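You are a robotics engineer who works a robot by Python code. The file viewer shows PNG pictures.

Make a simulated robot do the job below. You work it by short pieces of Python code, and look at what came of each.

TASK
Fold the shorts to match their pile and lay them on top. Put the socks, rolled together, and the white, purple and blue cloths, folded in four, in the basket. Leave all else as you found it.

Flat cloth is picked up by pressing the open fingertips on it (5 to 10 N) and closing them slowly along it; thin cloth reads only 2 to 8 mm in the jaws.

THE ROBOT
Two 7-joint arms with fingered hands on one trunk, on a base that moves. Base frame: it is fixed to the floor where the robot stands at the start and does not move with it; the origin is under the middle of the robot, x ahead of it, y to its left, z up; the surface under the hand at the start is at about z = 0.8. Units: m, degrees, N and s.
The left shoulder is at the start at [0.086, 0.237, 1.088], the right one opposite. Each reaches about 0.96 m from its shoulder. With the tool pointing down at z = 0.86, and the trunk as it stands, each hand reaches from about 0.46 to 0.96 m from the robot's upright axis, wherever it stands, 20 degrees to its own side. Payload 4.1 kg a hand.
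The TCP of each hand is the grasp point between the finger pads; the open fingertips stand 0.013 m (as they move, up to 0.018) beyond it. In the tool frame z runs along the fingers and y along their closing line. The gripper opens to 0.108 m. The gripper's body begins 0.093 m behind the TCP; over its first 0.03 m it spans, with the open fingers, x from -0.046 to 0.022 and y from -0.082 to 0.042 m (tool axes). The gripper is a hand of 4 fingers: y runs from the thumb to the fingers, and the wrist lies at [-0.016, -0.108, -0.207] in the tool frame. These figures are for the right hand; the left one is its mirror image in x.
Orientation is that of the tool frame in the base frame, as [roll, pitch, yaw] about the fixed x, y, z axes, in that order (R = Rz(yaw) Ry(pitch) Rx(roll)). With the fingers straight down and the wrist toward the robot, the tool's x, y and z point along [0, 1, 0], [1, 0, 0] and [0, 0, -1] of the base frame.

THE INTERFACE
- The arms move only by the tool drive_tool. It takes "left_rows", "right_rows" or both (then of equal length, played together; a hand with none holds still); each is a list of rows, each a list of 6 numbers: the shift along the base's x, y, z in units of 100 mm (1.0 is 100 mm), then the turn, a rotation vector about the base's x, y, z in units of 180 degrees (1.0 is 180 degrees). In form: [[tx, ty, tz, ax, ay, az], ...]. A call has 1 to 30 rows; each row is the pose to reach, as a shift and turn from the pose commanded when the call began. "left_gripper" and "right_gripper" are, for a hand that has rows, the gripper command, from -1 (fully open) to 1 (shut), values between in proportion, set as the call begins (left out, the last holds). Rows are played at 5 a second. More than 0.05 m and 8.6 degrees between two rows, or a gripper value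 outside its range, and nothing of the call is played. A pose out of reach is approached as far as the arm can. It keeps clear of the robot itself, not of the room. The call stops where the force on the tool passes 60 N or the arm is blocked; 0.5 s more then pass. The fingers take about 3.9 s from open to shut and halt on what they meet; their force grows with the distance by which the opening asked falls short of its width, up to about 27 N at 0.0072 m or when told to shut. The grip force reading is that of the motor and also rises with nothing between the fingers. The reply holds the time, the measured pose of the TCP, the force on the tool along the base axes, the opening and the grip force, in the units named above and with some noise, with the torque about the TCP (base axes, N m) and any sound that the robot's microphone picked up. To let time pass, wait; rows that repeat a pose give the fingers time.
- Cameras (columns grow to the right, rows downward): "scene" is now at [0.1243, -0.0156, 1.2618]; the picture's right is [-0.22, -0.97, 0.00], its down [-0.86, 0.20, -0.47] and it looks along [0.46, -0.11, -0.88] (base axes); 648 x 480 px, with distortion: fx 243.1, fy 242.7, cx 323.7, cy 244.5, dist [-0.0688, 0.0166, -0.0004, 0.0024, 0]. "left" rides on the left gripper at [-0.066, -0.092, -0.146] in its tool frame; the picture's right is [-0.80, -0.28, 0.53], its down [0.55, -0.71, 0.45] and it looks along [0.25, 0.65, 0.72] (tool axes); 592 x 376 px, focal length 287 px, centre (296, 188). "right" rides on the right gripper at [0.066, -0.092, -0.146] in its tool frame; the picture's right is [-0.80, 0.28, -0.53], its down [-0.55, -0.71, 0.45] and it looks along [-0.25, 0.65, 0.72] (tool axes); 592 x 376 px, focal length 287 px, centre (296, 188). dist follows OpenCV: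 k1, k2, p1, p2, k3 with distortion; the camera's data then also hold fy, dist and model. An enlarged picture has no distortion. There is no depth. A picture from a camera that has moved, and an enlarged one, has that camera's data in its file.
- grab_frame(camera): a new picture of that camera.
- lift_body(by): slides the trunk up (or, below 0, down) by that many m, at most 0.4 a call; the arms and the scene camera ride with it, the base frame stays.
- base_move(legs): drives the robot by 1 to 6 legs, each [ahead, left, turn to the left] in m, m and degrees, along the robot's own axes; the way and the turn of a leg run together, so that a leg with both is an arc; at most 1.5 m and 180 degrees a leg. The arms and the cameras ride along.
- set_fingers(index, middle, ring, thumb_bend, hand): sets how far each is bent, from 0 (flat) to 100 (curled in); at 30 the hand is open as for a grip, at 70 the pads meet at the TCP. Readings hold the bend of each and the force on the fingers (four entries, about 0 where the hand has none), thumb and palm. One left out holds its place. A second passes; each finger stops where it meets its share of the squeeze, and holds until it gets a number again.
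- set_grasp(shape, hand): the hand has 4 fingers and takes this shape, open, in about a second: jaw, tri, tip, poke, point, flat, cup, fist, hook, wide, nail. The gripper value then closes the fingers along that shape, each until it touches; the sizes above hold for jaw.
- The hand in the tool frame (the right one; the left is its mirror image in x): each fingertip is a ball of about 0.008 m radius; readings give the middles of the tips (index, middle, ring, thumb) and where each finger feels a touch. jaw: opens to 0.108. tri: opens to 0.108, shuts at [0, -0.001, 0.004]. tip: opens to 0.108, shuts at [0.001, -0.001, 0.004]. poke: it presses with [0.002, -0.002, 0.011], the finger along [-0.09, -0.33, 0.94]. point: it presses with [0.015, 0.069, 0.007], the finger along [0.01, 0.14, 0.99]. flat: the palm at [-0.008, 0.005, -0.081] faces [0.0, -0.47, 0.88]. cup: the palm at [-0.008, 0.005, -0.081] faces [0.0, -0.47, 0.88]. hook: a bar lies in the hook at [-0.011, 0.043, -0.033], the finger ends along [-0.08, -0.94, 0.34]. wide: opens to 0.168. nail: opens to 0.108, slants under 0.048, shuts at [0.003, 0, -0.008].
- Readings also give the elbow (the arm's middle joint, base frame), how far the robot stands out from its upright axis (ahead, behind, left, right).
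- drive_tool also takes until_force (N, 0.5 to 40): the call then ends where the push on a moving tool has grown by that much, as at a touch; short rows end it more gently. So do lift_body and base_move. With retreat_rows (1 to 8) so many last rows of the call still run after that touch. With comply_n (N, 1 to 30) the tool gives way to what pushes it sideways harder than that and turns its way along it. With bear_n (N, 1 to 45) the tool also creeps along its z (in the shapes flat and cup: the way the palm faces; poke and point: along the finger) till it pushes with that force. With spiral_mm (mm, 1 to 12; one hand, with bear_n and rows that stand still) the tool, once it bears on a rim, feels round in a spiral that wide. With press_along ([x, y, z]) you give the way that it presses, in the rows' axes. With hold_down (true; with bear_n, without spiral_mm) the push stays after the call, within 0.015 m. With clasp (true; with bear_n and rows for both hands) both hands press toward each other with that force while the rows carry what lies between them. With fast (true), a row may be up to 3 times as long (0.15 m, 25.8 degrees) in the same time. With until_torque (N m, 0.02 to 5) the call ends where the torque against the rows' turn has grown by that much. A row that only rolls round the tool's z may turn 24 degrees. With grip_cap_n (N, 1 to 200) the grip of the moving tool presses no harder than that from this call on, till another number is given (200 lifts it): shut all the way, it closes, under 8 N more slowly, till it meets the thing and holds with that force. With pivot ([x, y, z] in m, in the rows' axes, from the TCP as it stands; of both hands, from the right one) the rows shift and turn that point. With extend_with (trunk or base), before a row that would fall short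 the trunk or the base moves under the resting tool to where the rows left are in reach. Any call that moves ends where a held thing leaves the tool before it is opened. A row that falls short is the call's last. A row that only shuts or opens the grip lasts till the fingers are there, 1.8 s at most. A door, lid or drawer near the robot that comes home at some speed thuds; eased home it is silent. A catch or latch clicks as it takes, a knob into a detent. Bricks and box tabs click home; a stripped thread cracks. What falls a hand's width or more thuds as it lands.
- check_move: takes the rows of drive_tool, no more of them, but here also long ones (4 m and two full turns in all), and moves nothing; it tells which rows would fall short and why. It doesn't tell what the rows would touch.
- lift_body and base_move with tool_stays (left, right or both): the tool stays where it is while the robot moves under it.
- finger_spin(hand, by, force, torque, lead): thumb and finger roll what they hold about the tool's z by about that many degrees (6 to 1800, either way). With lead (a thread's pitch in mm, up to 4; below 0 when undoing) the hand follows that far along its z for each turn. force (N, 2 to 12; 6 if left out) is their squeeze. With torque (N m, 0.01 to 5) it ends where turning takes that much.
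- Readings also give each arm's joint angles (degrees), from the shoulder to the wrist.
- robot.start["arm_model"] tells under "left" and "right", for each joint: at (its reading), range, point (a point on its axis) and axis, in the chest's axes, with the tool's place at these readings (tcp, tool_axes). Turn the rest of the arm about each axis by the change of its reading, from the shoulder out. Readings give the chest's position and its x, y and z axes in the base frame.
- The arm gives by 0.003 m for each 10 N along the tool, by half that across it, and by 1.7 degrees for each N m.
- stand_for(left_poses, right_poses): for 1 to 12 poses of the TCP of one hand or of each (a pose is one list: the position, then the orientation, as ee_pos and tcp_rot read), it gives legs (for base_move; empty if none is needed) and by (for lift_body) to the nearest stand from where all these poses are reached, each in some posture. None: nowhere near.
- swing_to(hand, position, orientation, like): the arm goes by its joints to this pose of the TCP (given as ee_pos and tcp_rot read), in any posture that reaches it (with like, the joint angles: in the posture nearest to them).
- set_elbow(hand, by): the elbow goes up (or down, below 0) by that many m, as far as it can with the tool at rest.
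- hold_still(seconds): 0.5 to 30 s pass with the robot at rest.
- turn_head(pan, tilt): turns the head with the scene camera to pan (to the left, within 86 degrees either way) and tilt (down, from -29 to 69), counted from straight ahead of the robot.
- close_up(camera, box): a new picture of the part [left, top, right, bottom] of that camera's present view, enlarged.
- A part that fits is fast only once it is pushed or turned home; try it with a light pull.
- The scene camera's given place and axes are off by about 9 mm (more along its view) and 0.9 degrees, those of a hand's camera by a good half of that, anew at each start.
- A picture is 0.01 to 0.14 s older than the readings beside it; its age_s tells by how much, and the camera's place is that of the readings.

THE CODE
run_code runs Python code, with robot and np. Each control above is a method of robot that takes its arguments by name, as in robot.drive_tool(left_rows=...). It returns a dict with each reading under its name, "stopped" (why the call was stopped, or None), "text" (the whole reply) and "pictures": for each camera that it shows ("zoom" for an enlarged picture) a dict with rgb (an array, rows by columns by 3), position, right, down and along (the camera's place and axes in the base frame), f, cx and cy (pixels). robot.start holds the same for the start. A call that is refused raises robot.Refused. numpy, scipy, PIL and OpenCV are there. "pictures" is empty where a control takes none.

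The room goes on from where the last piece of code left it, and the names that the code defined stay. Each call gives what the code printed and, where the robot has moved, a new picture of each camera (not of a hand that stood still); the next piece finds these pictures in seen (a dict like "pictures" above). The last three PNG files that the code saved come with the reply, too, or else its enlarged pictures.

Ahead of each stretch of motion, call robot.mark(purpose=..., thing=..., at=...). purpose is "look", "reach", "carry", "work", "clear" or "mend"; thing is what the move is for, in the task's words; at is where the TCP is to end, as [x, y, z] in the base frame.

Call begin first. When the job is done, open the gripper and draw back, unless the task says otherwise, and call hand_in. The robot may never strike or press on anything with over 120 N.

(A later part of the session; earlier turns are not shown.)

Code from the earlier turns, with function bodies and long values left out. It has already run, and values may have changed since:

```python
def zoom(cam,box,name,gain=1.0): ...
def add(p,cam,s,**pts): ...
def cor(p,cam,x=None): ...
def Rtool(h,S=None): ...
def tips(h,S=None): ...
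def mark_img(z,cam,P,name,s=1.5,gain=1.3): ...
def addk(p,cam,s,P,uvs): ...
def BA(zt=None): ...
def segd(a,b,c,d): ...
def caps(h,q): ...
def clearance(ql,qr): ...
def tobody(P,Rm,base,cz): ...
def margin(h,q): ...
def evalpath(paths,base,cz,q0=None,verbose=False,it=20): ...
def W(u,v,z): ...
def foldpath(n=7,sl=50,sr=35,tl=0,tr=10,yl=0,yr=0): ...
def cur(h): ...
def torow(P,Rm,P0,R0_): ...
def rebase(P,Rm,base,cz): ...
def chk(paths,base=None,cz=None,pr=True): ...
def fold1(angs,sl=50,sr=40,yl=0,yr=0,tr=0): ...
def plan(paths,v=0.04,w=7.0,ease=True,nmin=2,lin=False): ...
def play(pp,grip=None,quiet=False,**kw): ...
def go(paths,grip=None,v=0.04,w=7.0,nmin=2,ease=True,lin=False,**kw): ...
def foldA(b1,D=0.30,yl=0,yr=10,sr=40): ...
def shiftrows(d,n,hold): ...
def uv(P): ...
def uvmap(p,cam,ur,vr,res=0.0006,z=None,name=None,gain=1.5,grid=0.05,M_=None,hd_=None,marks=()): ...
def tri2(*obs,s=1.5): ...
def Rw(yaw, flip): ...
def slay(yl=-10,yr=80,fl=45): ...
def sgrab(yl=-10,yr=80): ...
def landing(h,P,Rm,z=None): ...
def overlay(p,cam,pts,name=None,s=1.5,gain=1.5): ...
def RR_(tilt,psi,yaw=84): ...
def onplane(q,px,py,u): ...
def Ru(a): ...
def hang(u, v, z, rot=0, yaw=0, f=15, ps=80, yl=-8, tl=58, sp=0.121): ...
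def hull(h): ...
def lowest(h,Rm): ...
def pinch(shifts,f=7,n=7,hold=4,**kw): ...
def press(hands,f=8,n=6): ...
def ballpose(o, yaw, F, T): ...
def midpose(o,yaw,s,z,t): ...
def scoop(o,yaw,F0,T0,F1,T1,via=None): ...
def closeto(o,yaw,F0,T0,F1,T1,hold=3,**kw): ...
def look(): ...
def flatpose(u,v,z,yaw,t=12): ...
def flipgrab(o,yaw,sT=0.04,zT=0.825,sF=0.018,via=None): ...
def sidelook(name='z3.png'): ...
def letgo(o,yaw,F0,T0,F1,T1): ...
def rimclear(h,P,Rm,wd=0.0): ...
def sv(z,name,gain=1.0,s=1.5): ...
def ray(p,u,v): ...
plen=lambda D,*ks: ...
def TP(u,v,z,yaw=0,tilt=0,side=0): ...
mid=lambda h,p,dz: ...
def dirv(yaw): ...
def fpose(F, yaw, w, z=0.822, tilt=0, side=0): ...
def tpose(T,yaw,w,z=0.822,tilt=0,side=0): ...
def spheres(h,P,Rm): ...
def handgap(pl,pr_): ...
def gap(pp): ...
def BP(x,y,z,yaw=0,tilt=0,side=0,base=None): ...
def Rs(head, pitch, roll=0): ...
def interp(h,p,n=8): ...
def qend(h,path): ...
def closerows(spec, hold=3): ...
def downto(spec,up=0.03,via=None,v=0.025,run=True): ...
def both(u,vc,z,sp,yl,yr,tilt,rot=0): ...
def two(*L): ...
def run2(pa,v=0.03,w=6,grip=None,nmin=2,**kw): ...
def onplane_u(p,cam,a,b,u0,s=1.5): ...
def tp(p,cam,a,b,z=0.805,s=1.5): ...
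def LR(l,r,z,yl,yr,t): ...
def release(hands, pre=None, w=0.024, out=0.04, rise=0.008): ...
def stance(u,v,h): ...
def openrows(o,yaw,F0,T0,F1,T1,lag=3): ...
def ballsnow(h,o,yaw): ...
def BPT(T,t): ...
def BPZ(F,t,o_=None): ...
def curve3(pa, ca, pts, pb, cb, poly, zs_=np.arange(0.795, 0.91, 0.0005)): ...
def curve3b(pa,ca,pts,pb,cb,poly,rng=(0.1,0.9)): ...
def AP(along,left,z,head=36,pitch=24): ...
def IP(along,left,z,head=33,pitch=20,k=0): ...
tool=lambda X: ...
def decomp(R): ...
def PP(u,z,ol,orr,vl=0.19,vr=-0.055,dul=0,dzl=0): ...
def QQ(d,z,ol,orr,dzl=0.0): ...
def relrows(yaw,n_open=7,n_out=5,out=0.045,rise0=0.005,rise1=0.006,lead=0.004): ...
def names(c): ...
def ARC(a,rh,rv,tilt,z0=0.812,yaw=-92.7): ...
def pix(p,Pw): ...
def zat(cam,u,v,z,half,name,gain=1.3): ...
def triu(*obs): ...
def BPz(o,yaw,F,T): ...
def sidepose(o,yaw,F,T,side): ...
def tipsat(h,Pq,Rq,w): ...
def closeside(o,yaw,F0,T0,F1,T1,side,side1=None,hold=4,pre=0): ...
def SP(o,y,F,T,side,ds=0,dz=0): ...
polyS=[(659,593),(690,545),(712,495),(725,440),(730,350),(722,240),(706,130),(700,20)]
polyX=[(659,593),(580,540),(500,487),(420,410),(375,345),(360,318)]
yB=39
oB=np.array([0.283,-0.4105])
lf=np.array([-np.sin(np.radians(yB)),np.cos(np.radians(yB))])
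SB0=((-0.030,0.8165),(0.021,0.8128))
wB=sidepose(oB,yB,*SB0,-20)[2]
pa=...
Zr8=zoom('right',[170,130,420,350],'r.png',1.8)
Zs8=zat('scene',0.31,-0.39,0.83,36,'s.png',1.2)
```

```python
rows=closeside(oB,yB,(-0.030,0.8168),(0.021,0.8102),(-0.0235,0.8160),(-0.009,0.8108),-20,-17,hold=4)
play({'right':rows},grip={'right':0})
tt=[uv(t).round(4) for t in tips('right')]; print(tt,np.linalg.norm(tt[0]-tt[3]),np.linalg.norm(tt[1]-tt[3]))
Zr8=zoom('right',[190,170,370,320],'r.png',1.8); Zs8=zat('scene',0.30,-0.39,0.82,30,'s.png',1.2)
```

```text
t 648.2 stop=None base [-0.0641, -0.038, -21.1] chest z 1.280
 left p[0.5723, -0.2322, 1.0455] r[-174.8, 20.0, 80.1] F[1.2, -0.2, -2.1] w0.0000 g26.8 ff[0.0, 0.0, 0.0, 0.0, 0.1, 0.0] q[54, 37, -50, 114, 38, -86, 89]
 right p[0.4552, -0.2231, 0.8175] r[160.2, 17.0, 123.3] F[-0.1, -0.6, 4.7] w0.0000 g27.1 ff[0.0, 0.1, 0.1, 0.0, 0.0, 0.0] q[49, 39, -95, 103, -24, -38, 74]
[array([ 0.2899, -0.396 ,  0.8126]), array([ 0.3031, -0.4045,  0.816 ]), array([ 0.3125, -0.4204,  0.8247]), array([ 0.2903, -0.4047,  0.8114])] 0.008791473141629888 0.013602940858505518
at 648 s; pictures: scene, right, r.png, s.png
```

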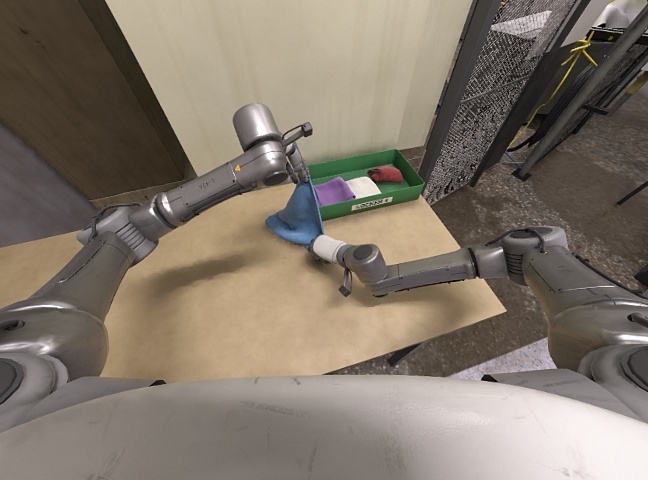

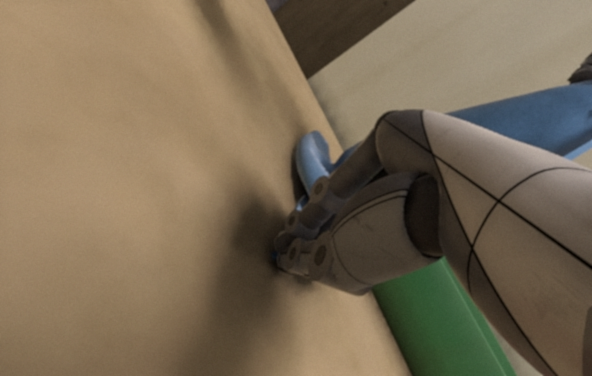

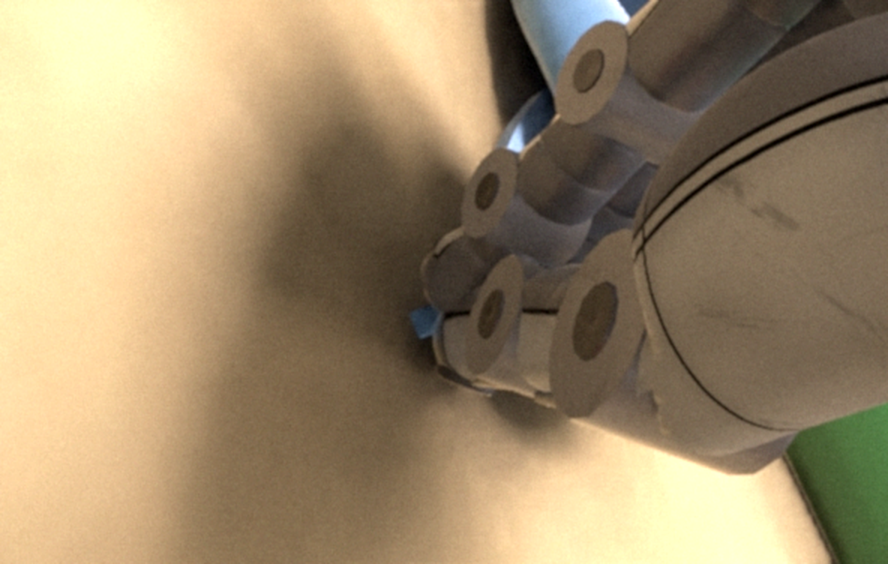

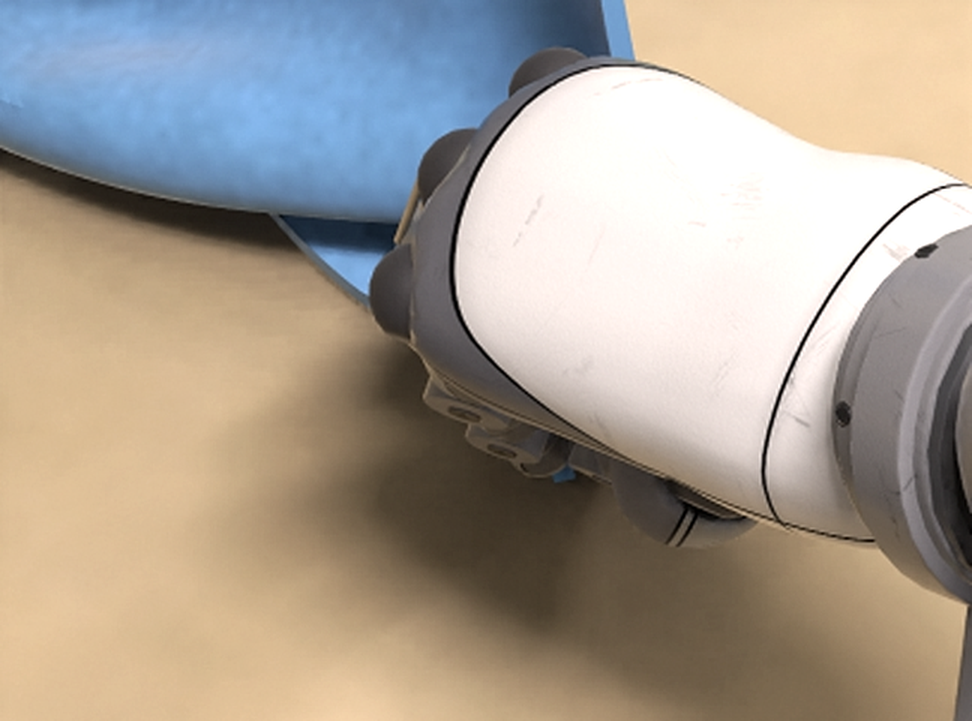

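```python
print(uv(cur('right')[0]),decomp(cur('right')[1]))
pa={'right':[TP(0.293,-0.403,0.838,42,20,-15),TP(0.288,-0.395,0.872,50,20,-12)]}
r=run2(pa,v=0.014,w=4)
tt=[uv(t).round(4) for t in tips('right')]; print(tt,np.linalg.norm(tt[0]-tt[3]),np.linalg.norm(tt[1]-tt[3]))
Zr8=zoom('right',[170,150,400,340],'r.png',1.8); Zs8=zat('scene',0.31,-0.39,0.87,40,'s.png',1.2); Zl8=zoom('left',[250,200,480,376],'l.png',1.2)
```

```text
[ 0.2942 -0.401   0.8175] (array([ 39.1,  19.8, -17. ]), np.float64(7.738985012409515e-09))
every row is in reach gap 0.1 (np.float64(0.0), 9, 32)
t 649.9 stop=None base [-0.0642, -0.038, -21.1] chest z 1.280
 left p[0.5725, -0.2322, 1.0455] r[-174.8, 20.0, 80.1] F[1.5, -0.4, -1.8] w0.0000 g27.6 ff[0.0, 0.1, 0.0, 0.0, 0.0, 0.0] q[54, 37, -50, 114, 38, -86, 89]
 right p[0.4502, -0.2161, 0.8705] r[159.9, 11.9, 134.2] F[-0.5, -1.3, -0.3] w0.0000 g11.9 ff[0.0, 0.0, 0.0, 0.1, 0.1, 0.1] q[56, 45, -96, 108, -17, -24, 72]
[array([ 0.2819, -0.3889,  0.8649]), array([ 0.299 , -0.3989,  0.8683]), array([ 0.3095, -0.4107,  0.8755]), array([ 0.2836, -0.3988,  0.8648])] 0.010045396955820084 0.015793036440152942
at 650 s; pictures: scene, right, r.png, s.png, l.png
```

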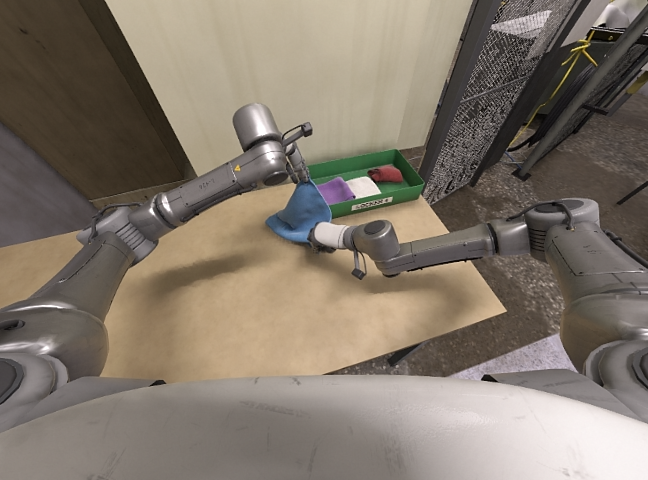

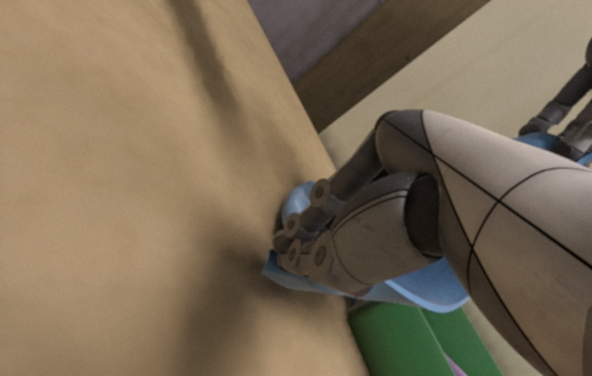

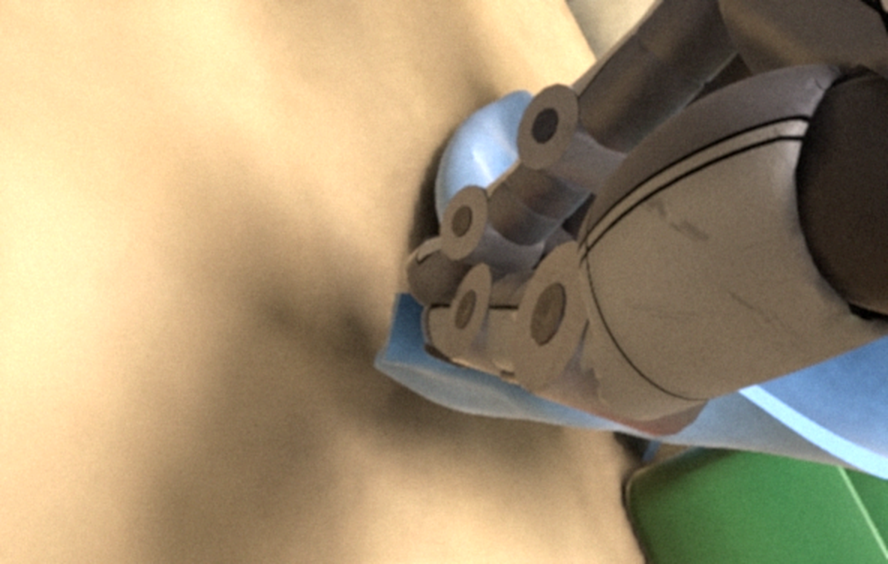

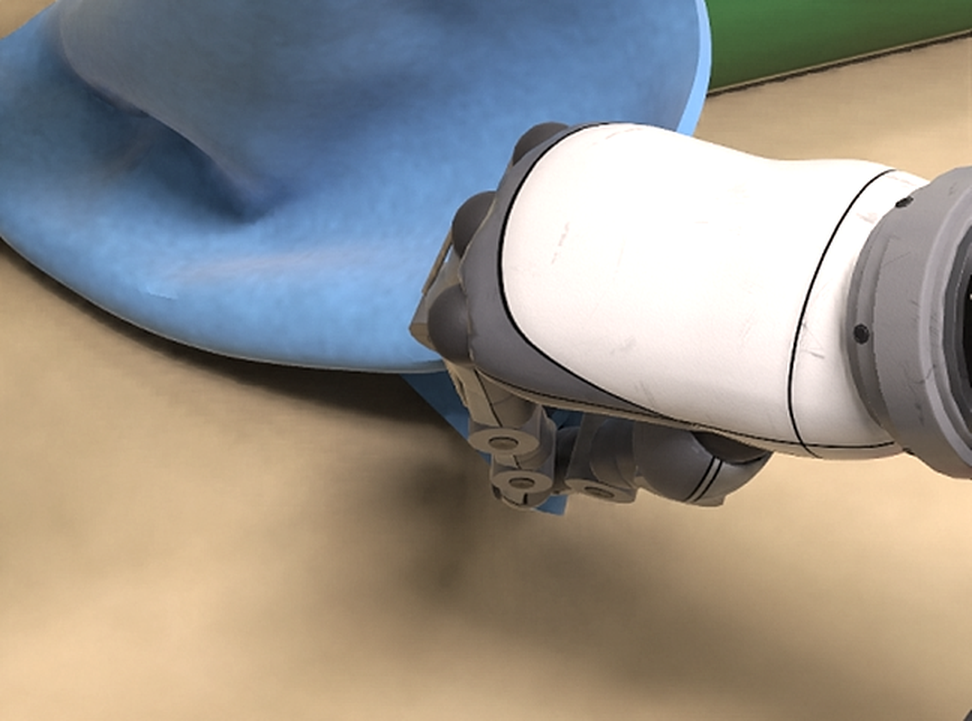

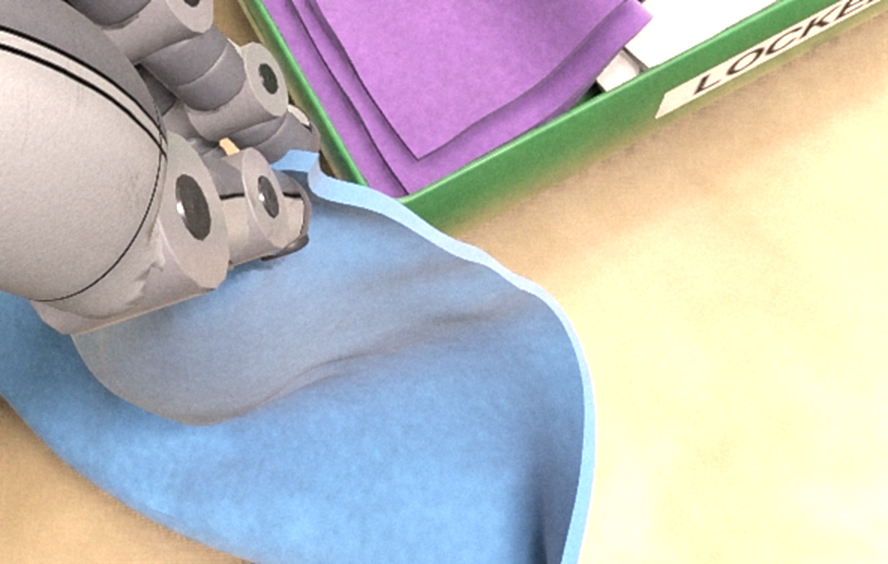

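```python
pa={'left':[TP(0.455,-0.378,1.075,-3,-5,-23),TP(0.515,-0.335,1.115,-1,-5,-27),TP(0.553,-0.30,1.138,0,-5,-30)],
    'right':[TP(0.292,-0.378,0.95,60,19,-10),TP(0.303,-0.335,1.06,74,17,-4),TP(0.313,-0.30,1.138,84,15,0)]}
robot.mark(purpose='work',thing='blue cloth',at=[float(x) for x in pa['right'][-1][0]])
r=run2(pa,v=0.018,w=4)
tt=[uv(t).round(4) for t in tips('right')]; print(np.linalg.norm(tt[0]-tt[3]),np.linalg.norm(tt[1]-tt[3]))
Zr8=zoom('right',[170,150,440,376],'r.png',1.8); Zs8=zat('scene',0.42,-0.30,1.0,110,'s.png',1.2); Zl8=zoom('left',[200,180,480,376],'l.png',1.2)
```

```text
every row is in reach gap 0.101 (np.float64(0.0), np.float64(0.116), 25)
t 654.8 stop=None base [-0.0641, -0.038, -21.1] chest z 1.280
 left p[0.7228, -0.1486, 1.139] r[-175.2, 29.8, 84.2] F[1.9, 0.4, -1.4] w0.0000 g27.1 ff[0.1, 0.1, 0.1, 0.0, 0.0, 0.0] q[57, 47, -36, 98, 54, -74, 74]
 right p[0.4849, -0.1236, 1.1382] r[165.3, 0.0, 167.9] F[0.1, 0.4, -0.7] w0.0000 g11.8 ff[0.0, 0.0, 0.0, 0.0, 0.1, 0.1] q[111, 40, -118, 100, 12, 26, 81]
0.010905503197927232 0.014775994044395106
at 656 s; pictures: scene, right, left, r.png, s.png, l.png
```

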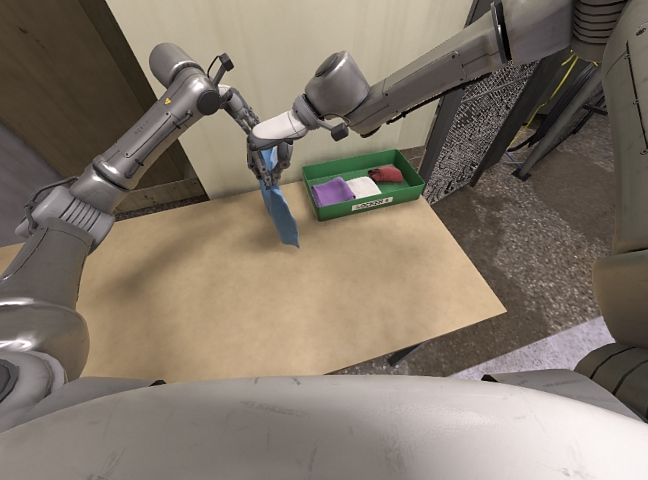

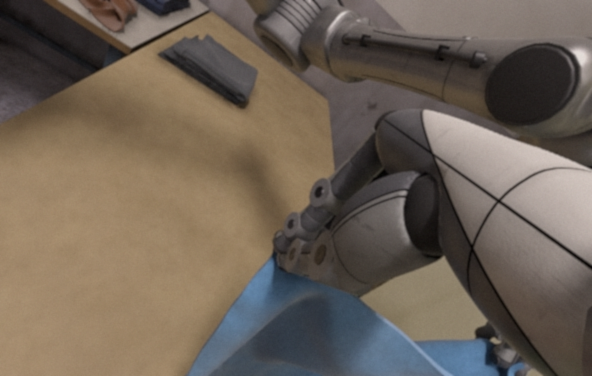

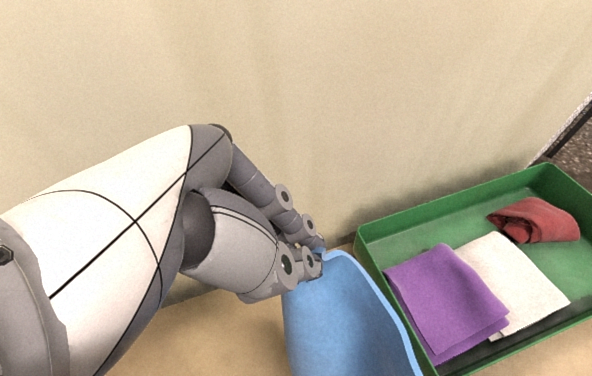

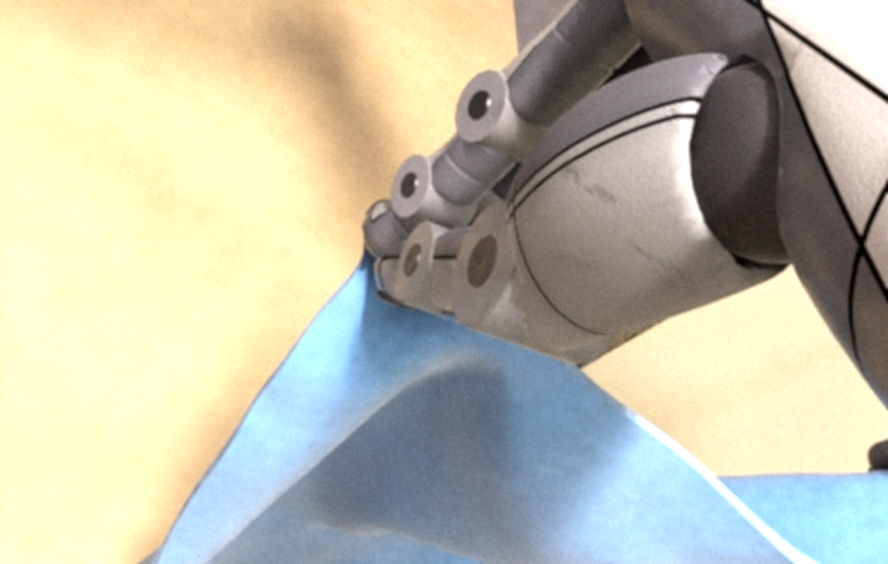

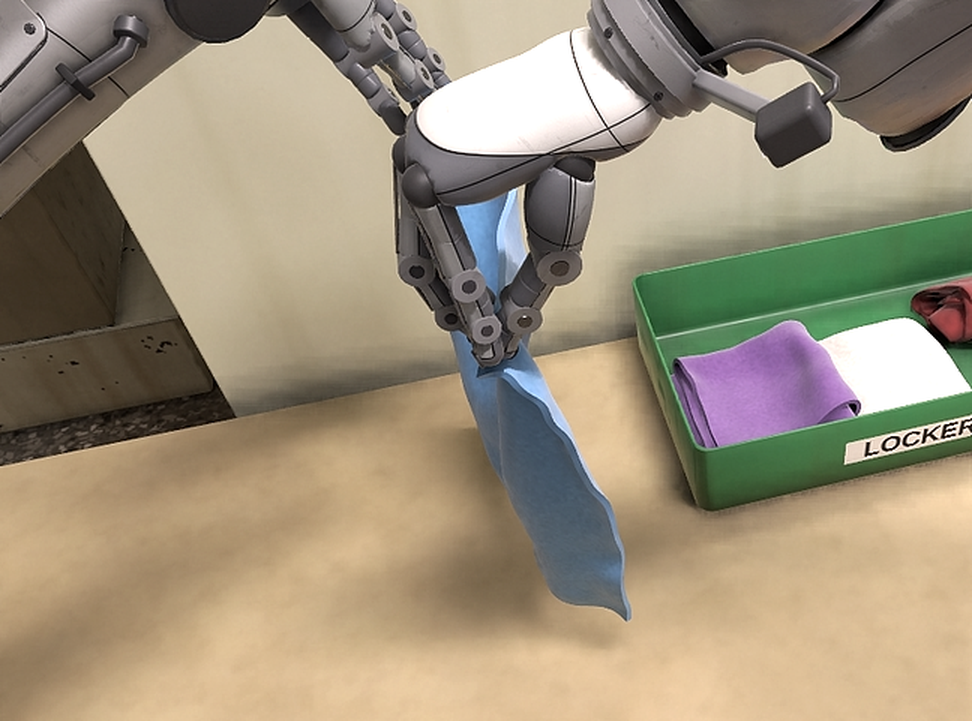

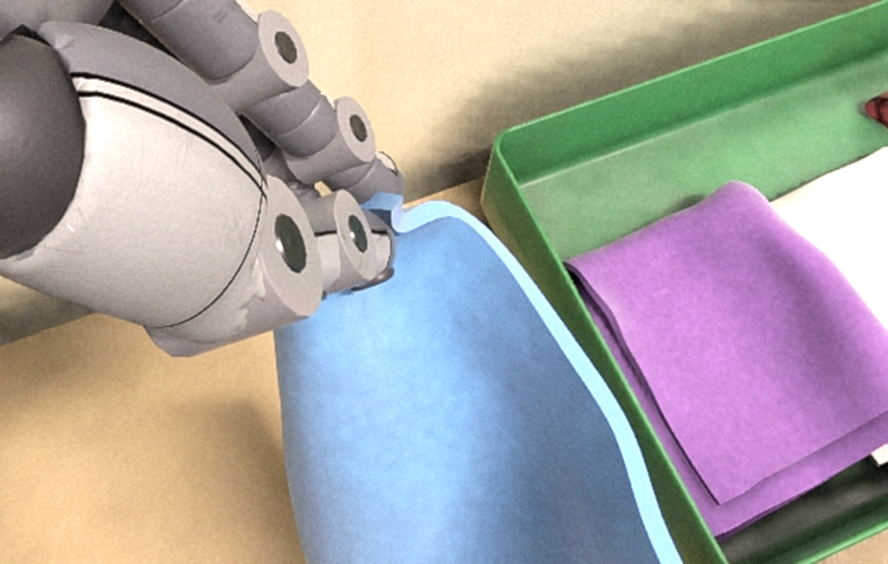

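```python
def HH(v,z,ul,ur,ol,orr): return (TP(ul,v,z,*ol),TP(ur,v,z,*orr))
pa=two(HH(-0.318,1.116,0.559,0.309,(0,-5,-30),(85,15,0)),
       HH(-0.295,1.092,0.561,0.307,(0,-5,-31),(85,14,0)),
       HH(-0.245,1.072,0.561,0.307,(0,-5,-32),(85,13,0)),
       HH(-0.178,1.020,0.561,0.307,(0,-5,-32),(85,12,0)),
       HH(-0.108,0.955,0.561,0.307,(0,-6,-30),(85,13,0)))
robot.mark(purpose='work',thing='blue cloth',at=[float(x) for x in pa['right'][-1][0]])
r=run2(pa,v=0.018,w=4)
Zs8=zat('scene',0.43,-0.20,0.85,95,'s.png',1.2)
```

```text
every row is in reach gap 0.114 (np.float64(0.0), np.float64(0.126), 31)
t 660.8 stop=None base [-0.0641, -0.038, -21.1] chest z 1.280
 left p[0.7506, 0.0413, 0.9544] r[-173.9, 30.4, 84.7] F[1.1, 0.3, -1.1] w0.0000 g27.5 ff[0.0, 0.0, 0.0, 0.0, 0.0, 0.1] q[34, 57, -32, 91, 62, -52, 53]
 right p[0.4969, 0.0668, 0.9549] r[167.0, 0.0, 169.4] F[0.0, 0.9, 0.5] w0.0000 g12.3 ff[0.0, 0.0, 0.0, 0.1, 0.0, 0.0] q[96, 8, -115, 80, 14, 12, 78]
at 661 s; pictures: scene, right, left, s.png
```

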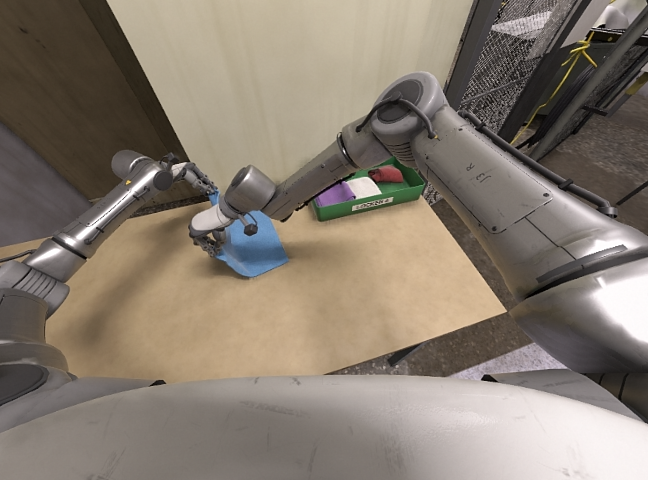

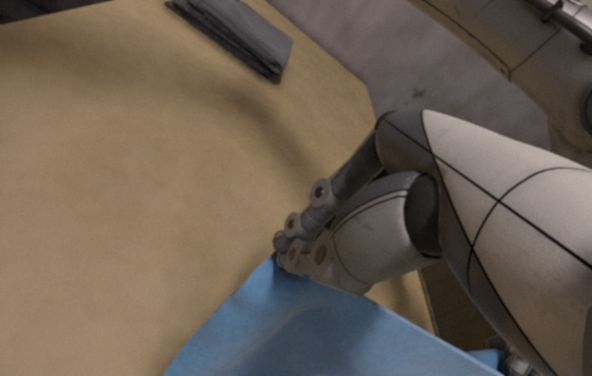

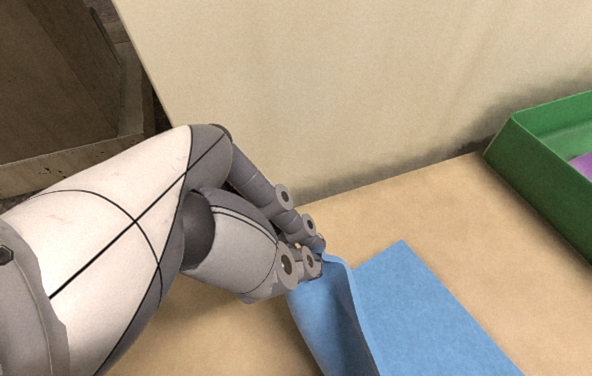

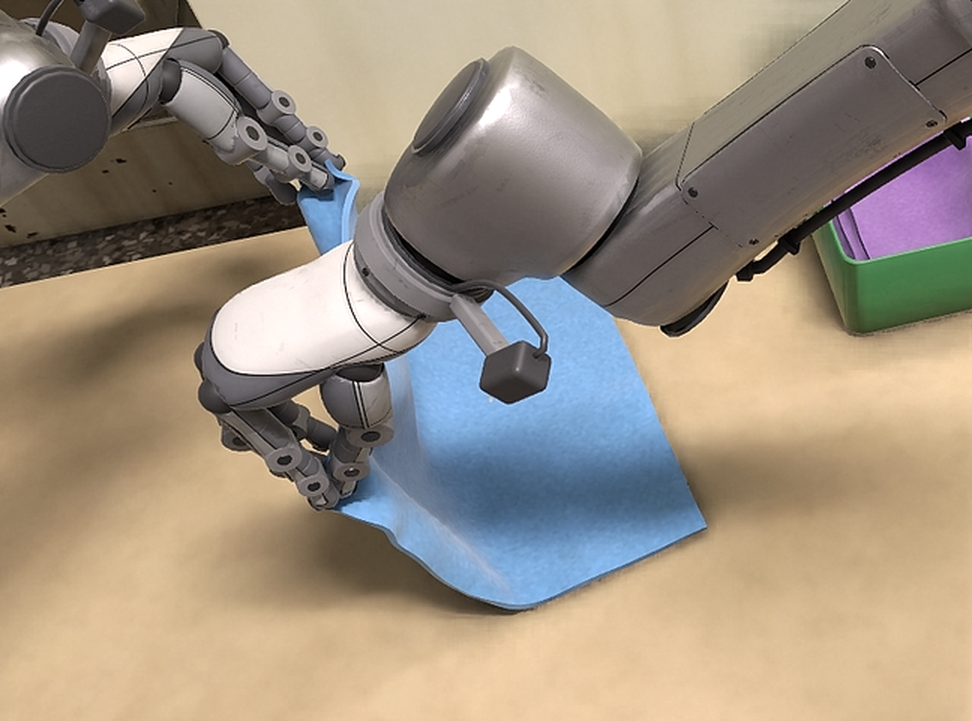

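```python
cN=tp(Zs8,'scene',706,526,z=0.804); print('near',cN,'side',tp(Zs8,'scene',600,577,z=0.804),tp(Zs8,'scene',530,604,z=0.806),'edge',tp(Zs8,'scene',620,330,z=0.804))
cF=tp(seen['left'],'left',402,240,z=0.804,s=1); print('far',cF,tp(seen['left'],'left',352,272,z=0.804,s=1),tp(seen['left'],'left',524,374,z=0.804,s=1))
print(np.linalg.norm(np.array(cF[:2])-np.array(cN[:2])))
z1=zat('scene',0.307,-0.108,0.955,22,'s1.png',1.3); z2=zat('scene',0.561,-0.108,0.955,18,'s2.png',1.3)
z3=zoom('right',[440,300,560,376],'r.png',1.8)
for h in ['left','right']: print(h,[uv(t).round(4) for t in tips(h)])
```

```text
near [ 0.3139 -0.299 ] side [ 0.2958 -0.2251] [ 0.288  -0.1793] edge [ 0.5028 -0.2717]
far [ 0.5998 -0.2519] [ 0.5845 -0.1765] [ 0.4413 -0.283 ]
0.28975372301318236
left [array([ 0.5643, -0.1186,  0.9544]), array([ 0.5615, -0.1028,  0.9457]), array([ 0.5611, -0.084 ,  0.9404]), array([ 0.5522, -0.1101,  0.9523])]
right [array([ 0.2967, -0.108 ,  0.9512]), array([ 0.3167, -0.1064,  0.9501]), array([ 0.3333, -0.1095,  0.9548]), array([ 0.3048, -0.115 ,  0.9489])]
at 661 s; pictures: s1.png, s2.png, r.png
```

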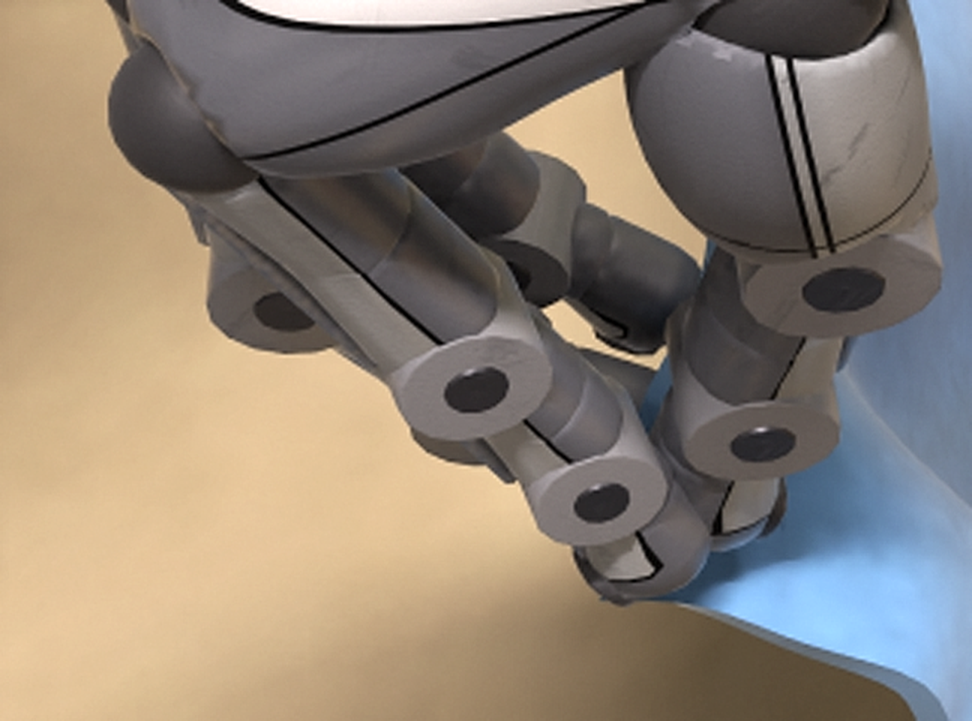

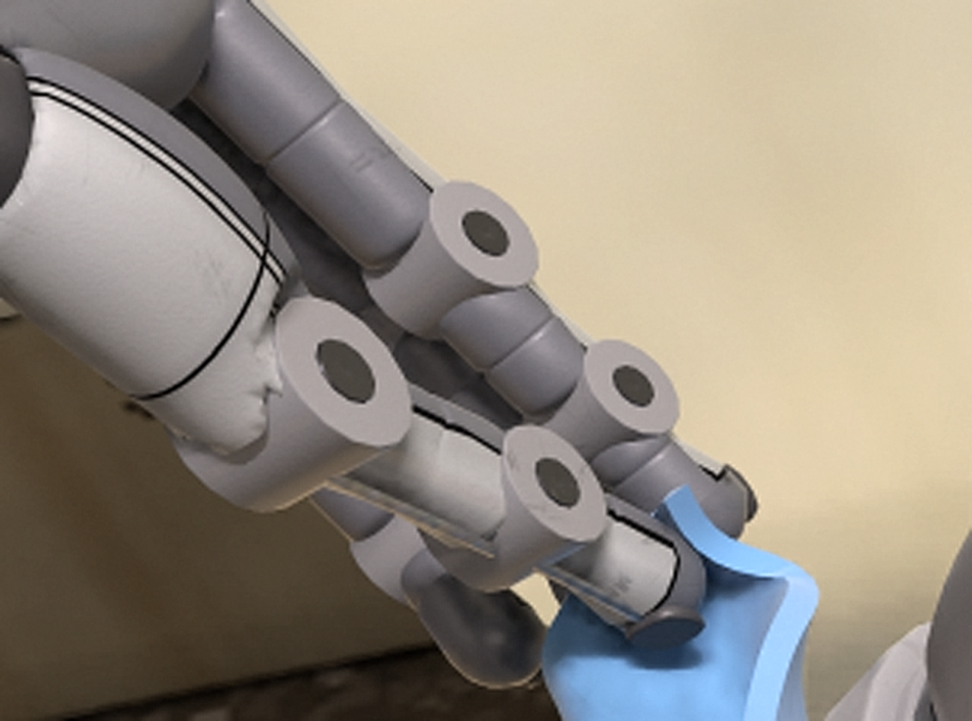

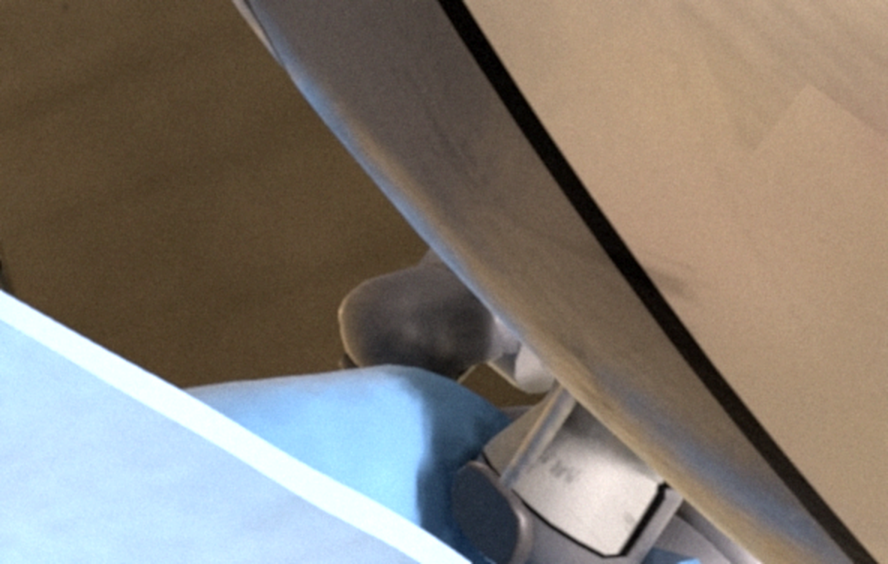

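```python
cN=np.array(cN[:2]); cF=np.array(cF[:2])
eb=(cF-cN)/np.linalg.norm(cF-cN); nb=np.array([-eb[1],eb[0]])
def GG(dl,dr,z,ol,orr,dzl=0.0,sp=0.257):
    tr_=cN+0.015*eb+0.008*nb; tl_=cN+(0.015+sp)*eb+0.018*nb
    a=tl_+dl*nb; b=tr_+dr*nb
    return (TP(a[0],a[1],z+dzl,*ol),TP(b[0],b[1],z,*orr))
L3=[GG(0.108,0.135,0.942,(3,-8,-24),(88,19,0),sp=0.255),GG(0.066,0.075,0.912,(6,-11,-14),(91,28,0),sp=0.256),GG(0.028,0.030,0.868,(8,-15,-5),(93,36,0),-0.004)]
full=two(*L3,GG(0,0,0.826,(9,-19,0),(94,41,0),-0.005))
print(chk(full,pr=False))
r=run2(two(*L3),v=0.018,w=5)
Zs8=zat('scene',0.44,-0.21,0.82,80,'s.png',1.2); Zl8=zoom('left',[200,170,500,376],'l.png',1.2); Zr8=zoom('right',[80,150,440,376],'r.png',1.8)
```

```text
every row is in reach
every row is in reach gap 0.129 (np.float64(0.0), np.float64(0.139), 32)
t 663.7 stop=None base [-0.0641, -0.038, -21.1] chest z 1.281
 left p[0.7529, -0.0605, 0.8645] r[-165.0, 4.8, 91.7] F[0.0, 0.2, -1.4] w0.0000 g27.0 ff[0.0, 0.1, 0.0, 0.0, 0.0, 0.0] q[50, 37, -50, 71, 44, -71, 63]
 right p[0.4972, -0.0846, 0.8684] r[143.9, -0.1, 177.5] F[1.6, 1.2, 0.0] w0.0000 g12.6 ff[0.0, 0.0, 0.0, 0.0, 0.1, 0.0] q[67, 20, -105, 64, 10, 45, 50]
at 664 s; pictures: scene, right, left, s.png, l.png, r.png
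```

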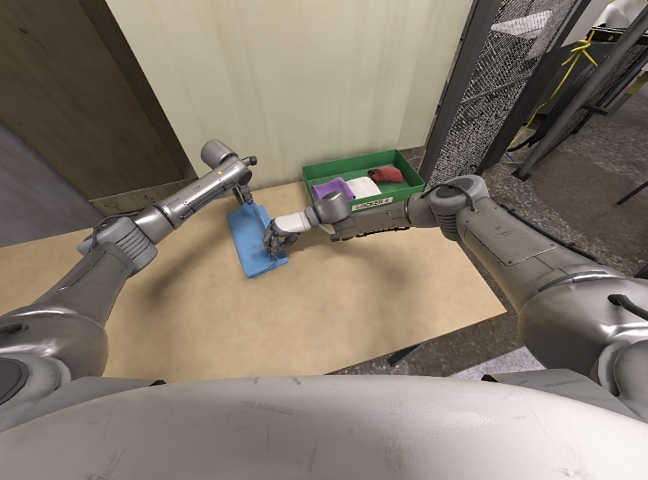

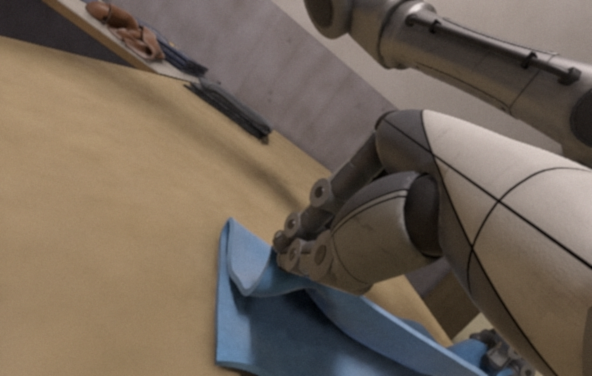

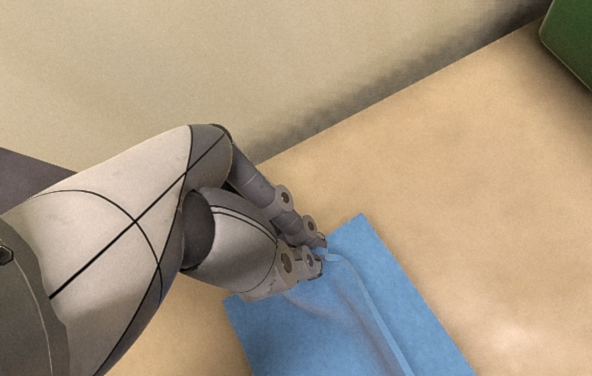

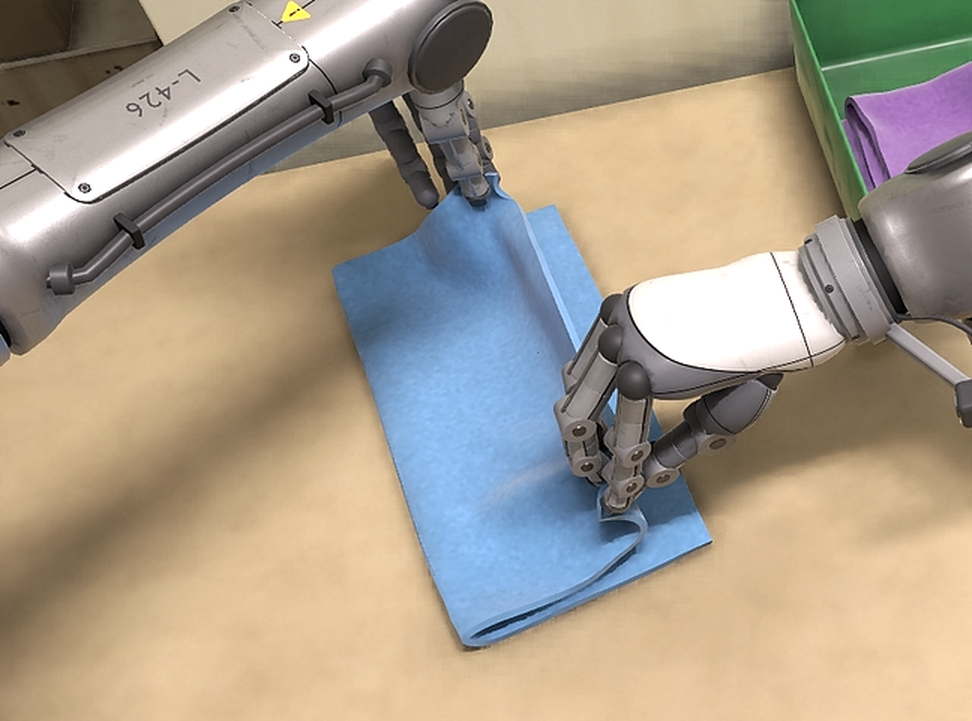

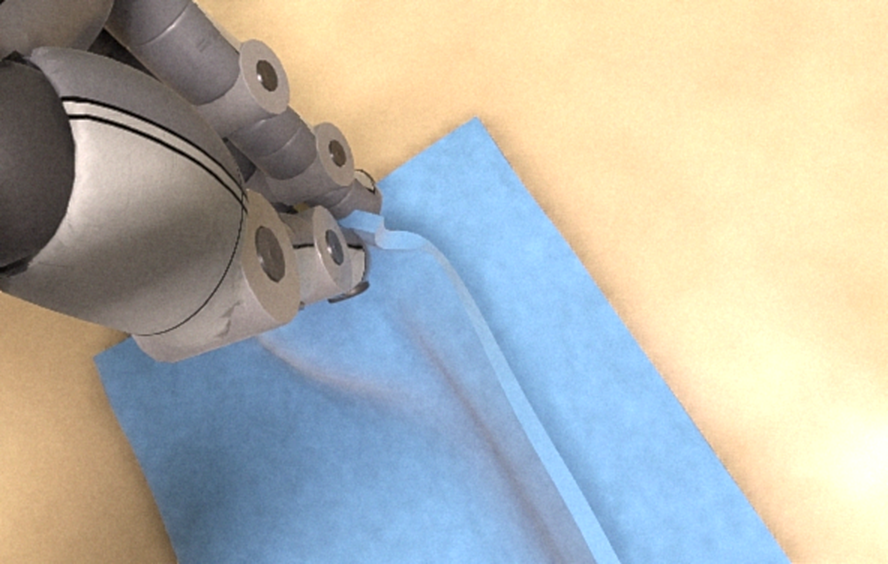

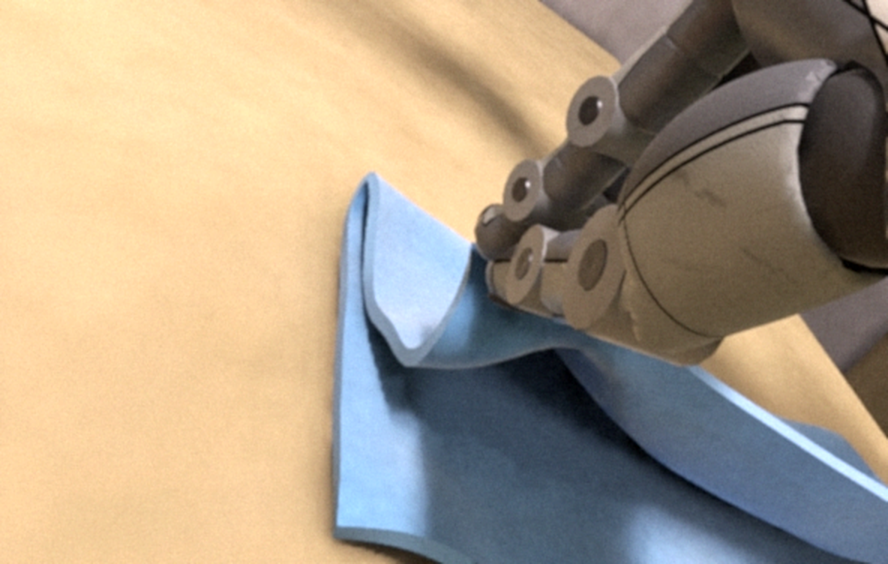

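```python
print('near',tp(Zs8,'scene',711,542,z=0.804),tp(Zr8,'right',337,528,z=0.804),'far',tp(Zl8,'left',477,118,z=0.804),tp(Zs8,'scene',554,205,z=0.804))
print('fold',tp(Zs8,'scene',464,640,z=0.808),tp(Zs8,'scene',333,268,z=0.81),tp(Zl8,'left',94,358,z=0.81))
cN=(np.array(tp(Zs8,'scene',711,542,z=0.804)[:2])+np.array(tp(Zr8,'right',337,528,z=0.804)[:2]))/2; cF=np.array(tp(Zl8,'left',477,118,z=0.804)[:2])
eb=(cF-cN)/np.linalg.norm(cF-cN); nb=np.array([-eb[1],eb[0]]); print(cN,cF,np.linalg.norm(cF-cN))
pa=two(GG(0.008,0.008,0.843,(9,-17,-2),(94,39,0),-0.004,sp=0.258),GG(0,-0.002,0.826,(9,-19,0),(94,41,0),-0.004,sp=0.258))
r=run2(pa,v=0.014,w=4)
for h in ['left','right']: print(h,[uv(t).round(4) for t in tips(h)])
Zs8=zat('scene',0.44,-0.21,0.82,70,'s.png',1.2); Zl8=zoom('left',[200,170,450,376],'l.png',1.2); Zr8=zoom('right',[160,150,440,376],'r.png',1.8)
```

```text
near [ 0.3124 -0.2989] [ 0.3109 -0.3006] far [ 0.6007 -0.2511] [ 0.6011 -0.2514]
fold [ 0.2884 -0.1608] [ 0.5808 -0.1083] [ 0.5765 -0.1076]
[ 0.31165 -0.29975] [ 0.6007 -0.2511] 0.29311554888814756
every row is in reach gap 0.156 (np.float64(0.0), np.float64(0.16), 35)
t 665.4 stop=None base [-0.0641, -0.0379, -21.1] chest z 1.281
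 left p[0.7545, -0.0887, 0.8219] r[-161.0, -0.2, 93.2] F[1.1, -0.1, -1.8] w0.0000 g27.3 ff[0.0, 0.0, 0.0, 0.1, 0.1, 0.1] q[55, 28, -54, 54, 45, -70, 60]
 right p[0.498, -0.1168, 0.8256] r[138.8, 0.1, 178.0] F[0.0, 1.4, 1.2] w0.0000 g11.9 ff[0.0, 0.1, 0.0, 0.0, 0.1, 0.0] q[61, 17, -106, 50, 12, 59, 45]
left [array([ 0.5816, -0.2466,  0.8159]), array([ 0.5752, -0.2281,  0.8179]), array([ 0.574 , -0.2095,  0.8221]), array([ 0.5706, -0.2394,  0.8206])]
right [array([ 0.3163, -0.2902,  0.8222]), array([ 0.3358, -0.2855,  0.8227]), array([ 0.3528, -0.2881,  0.8261]), array([ 0.3252, -0.2941,  0.8172])]
at 665 s; pictures: scene, right, left, s.png, l.png, r.png
```

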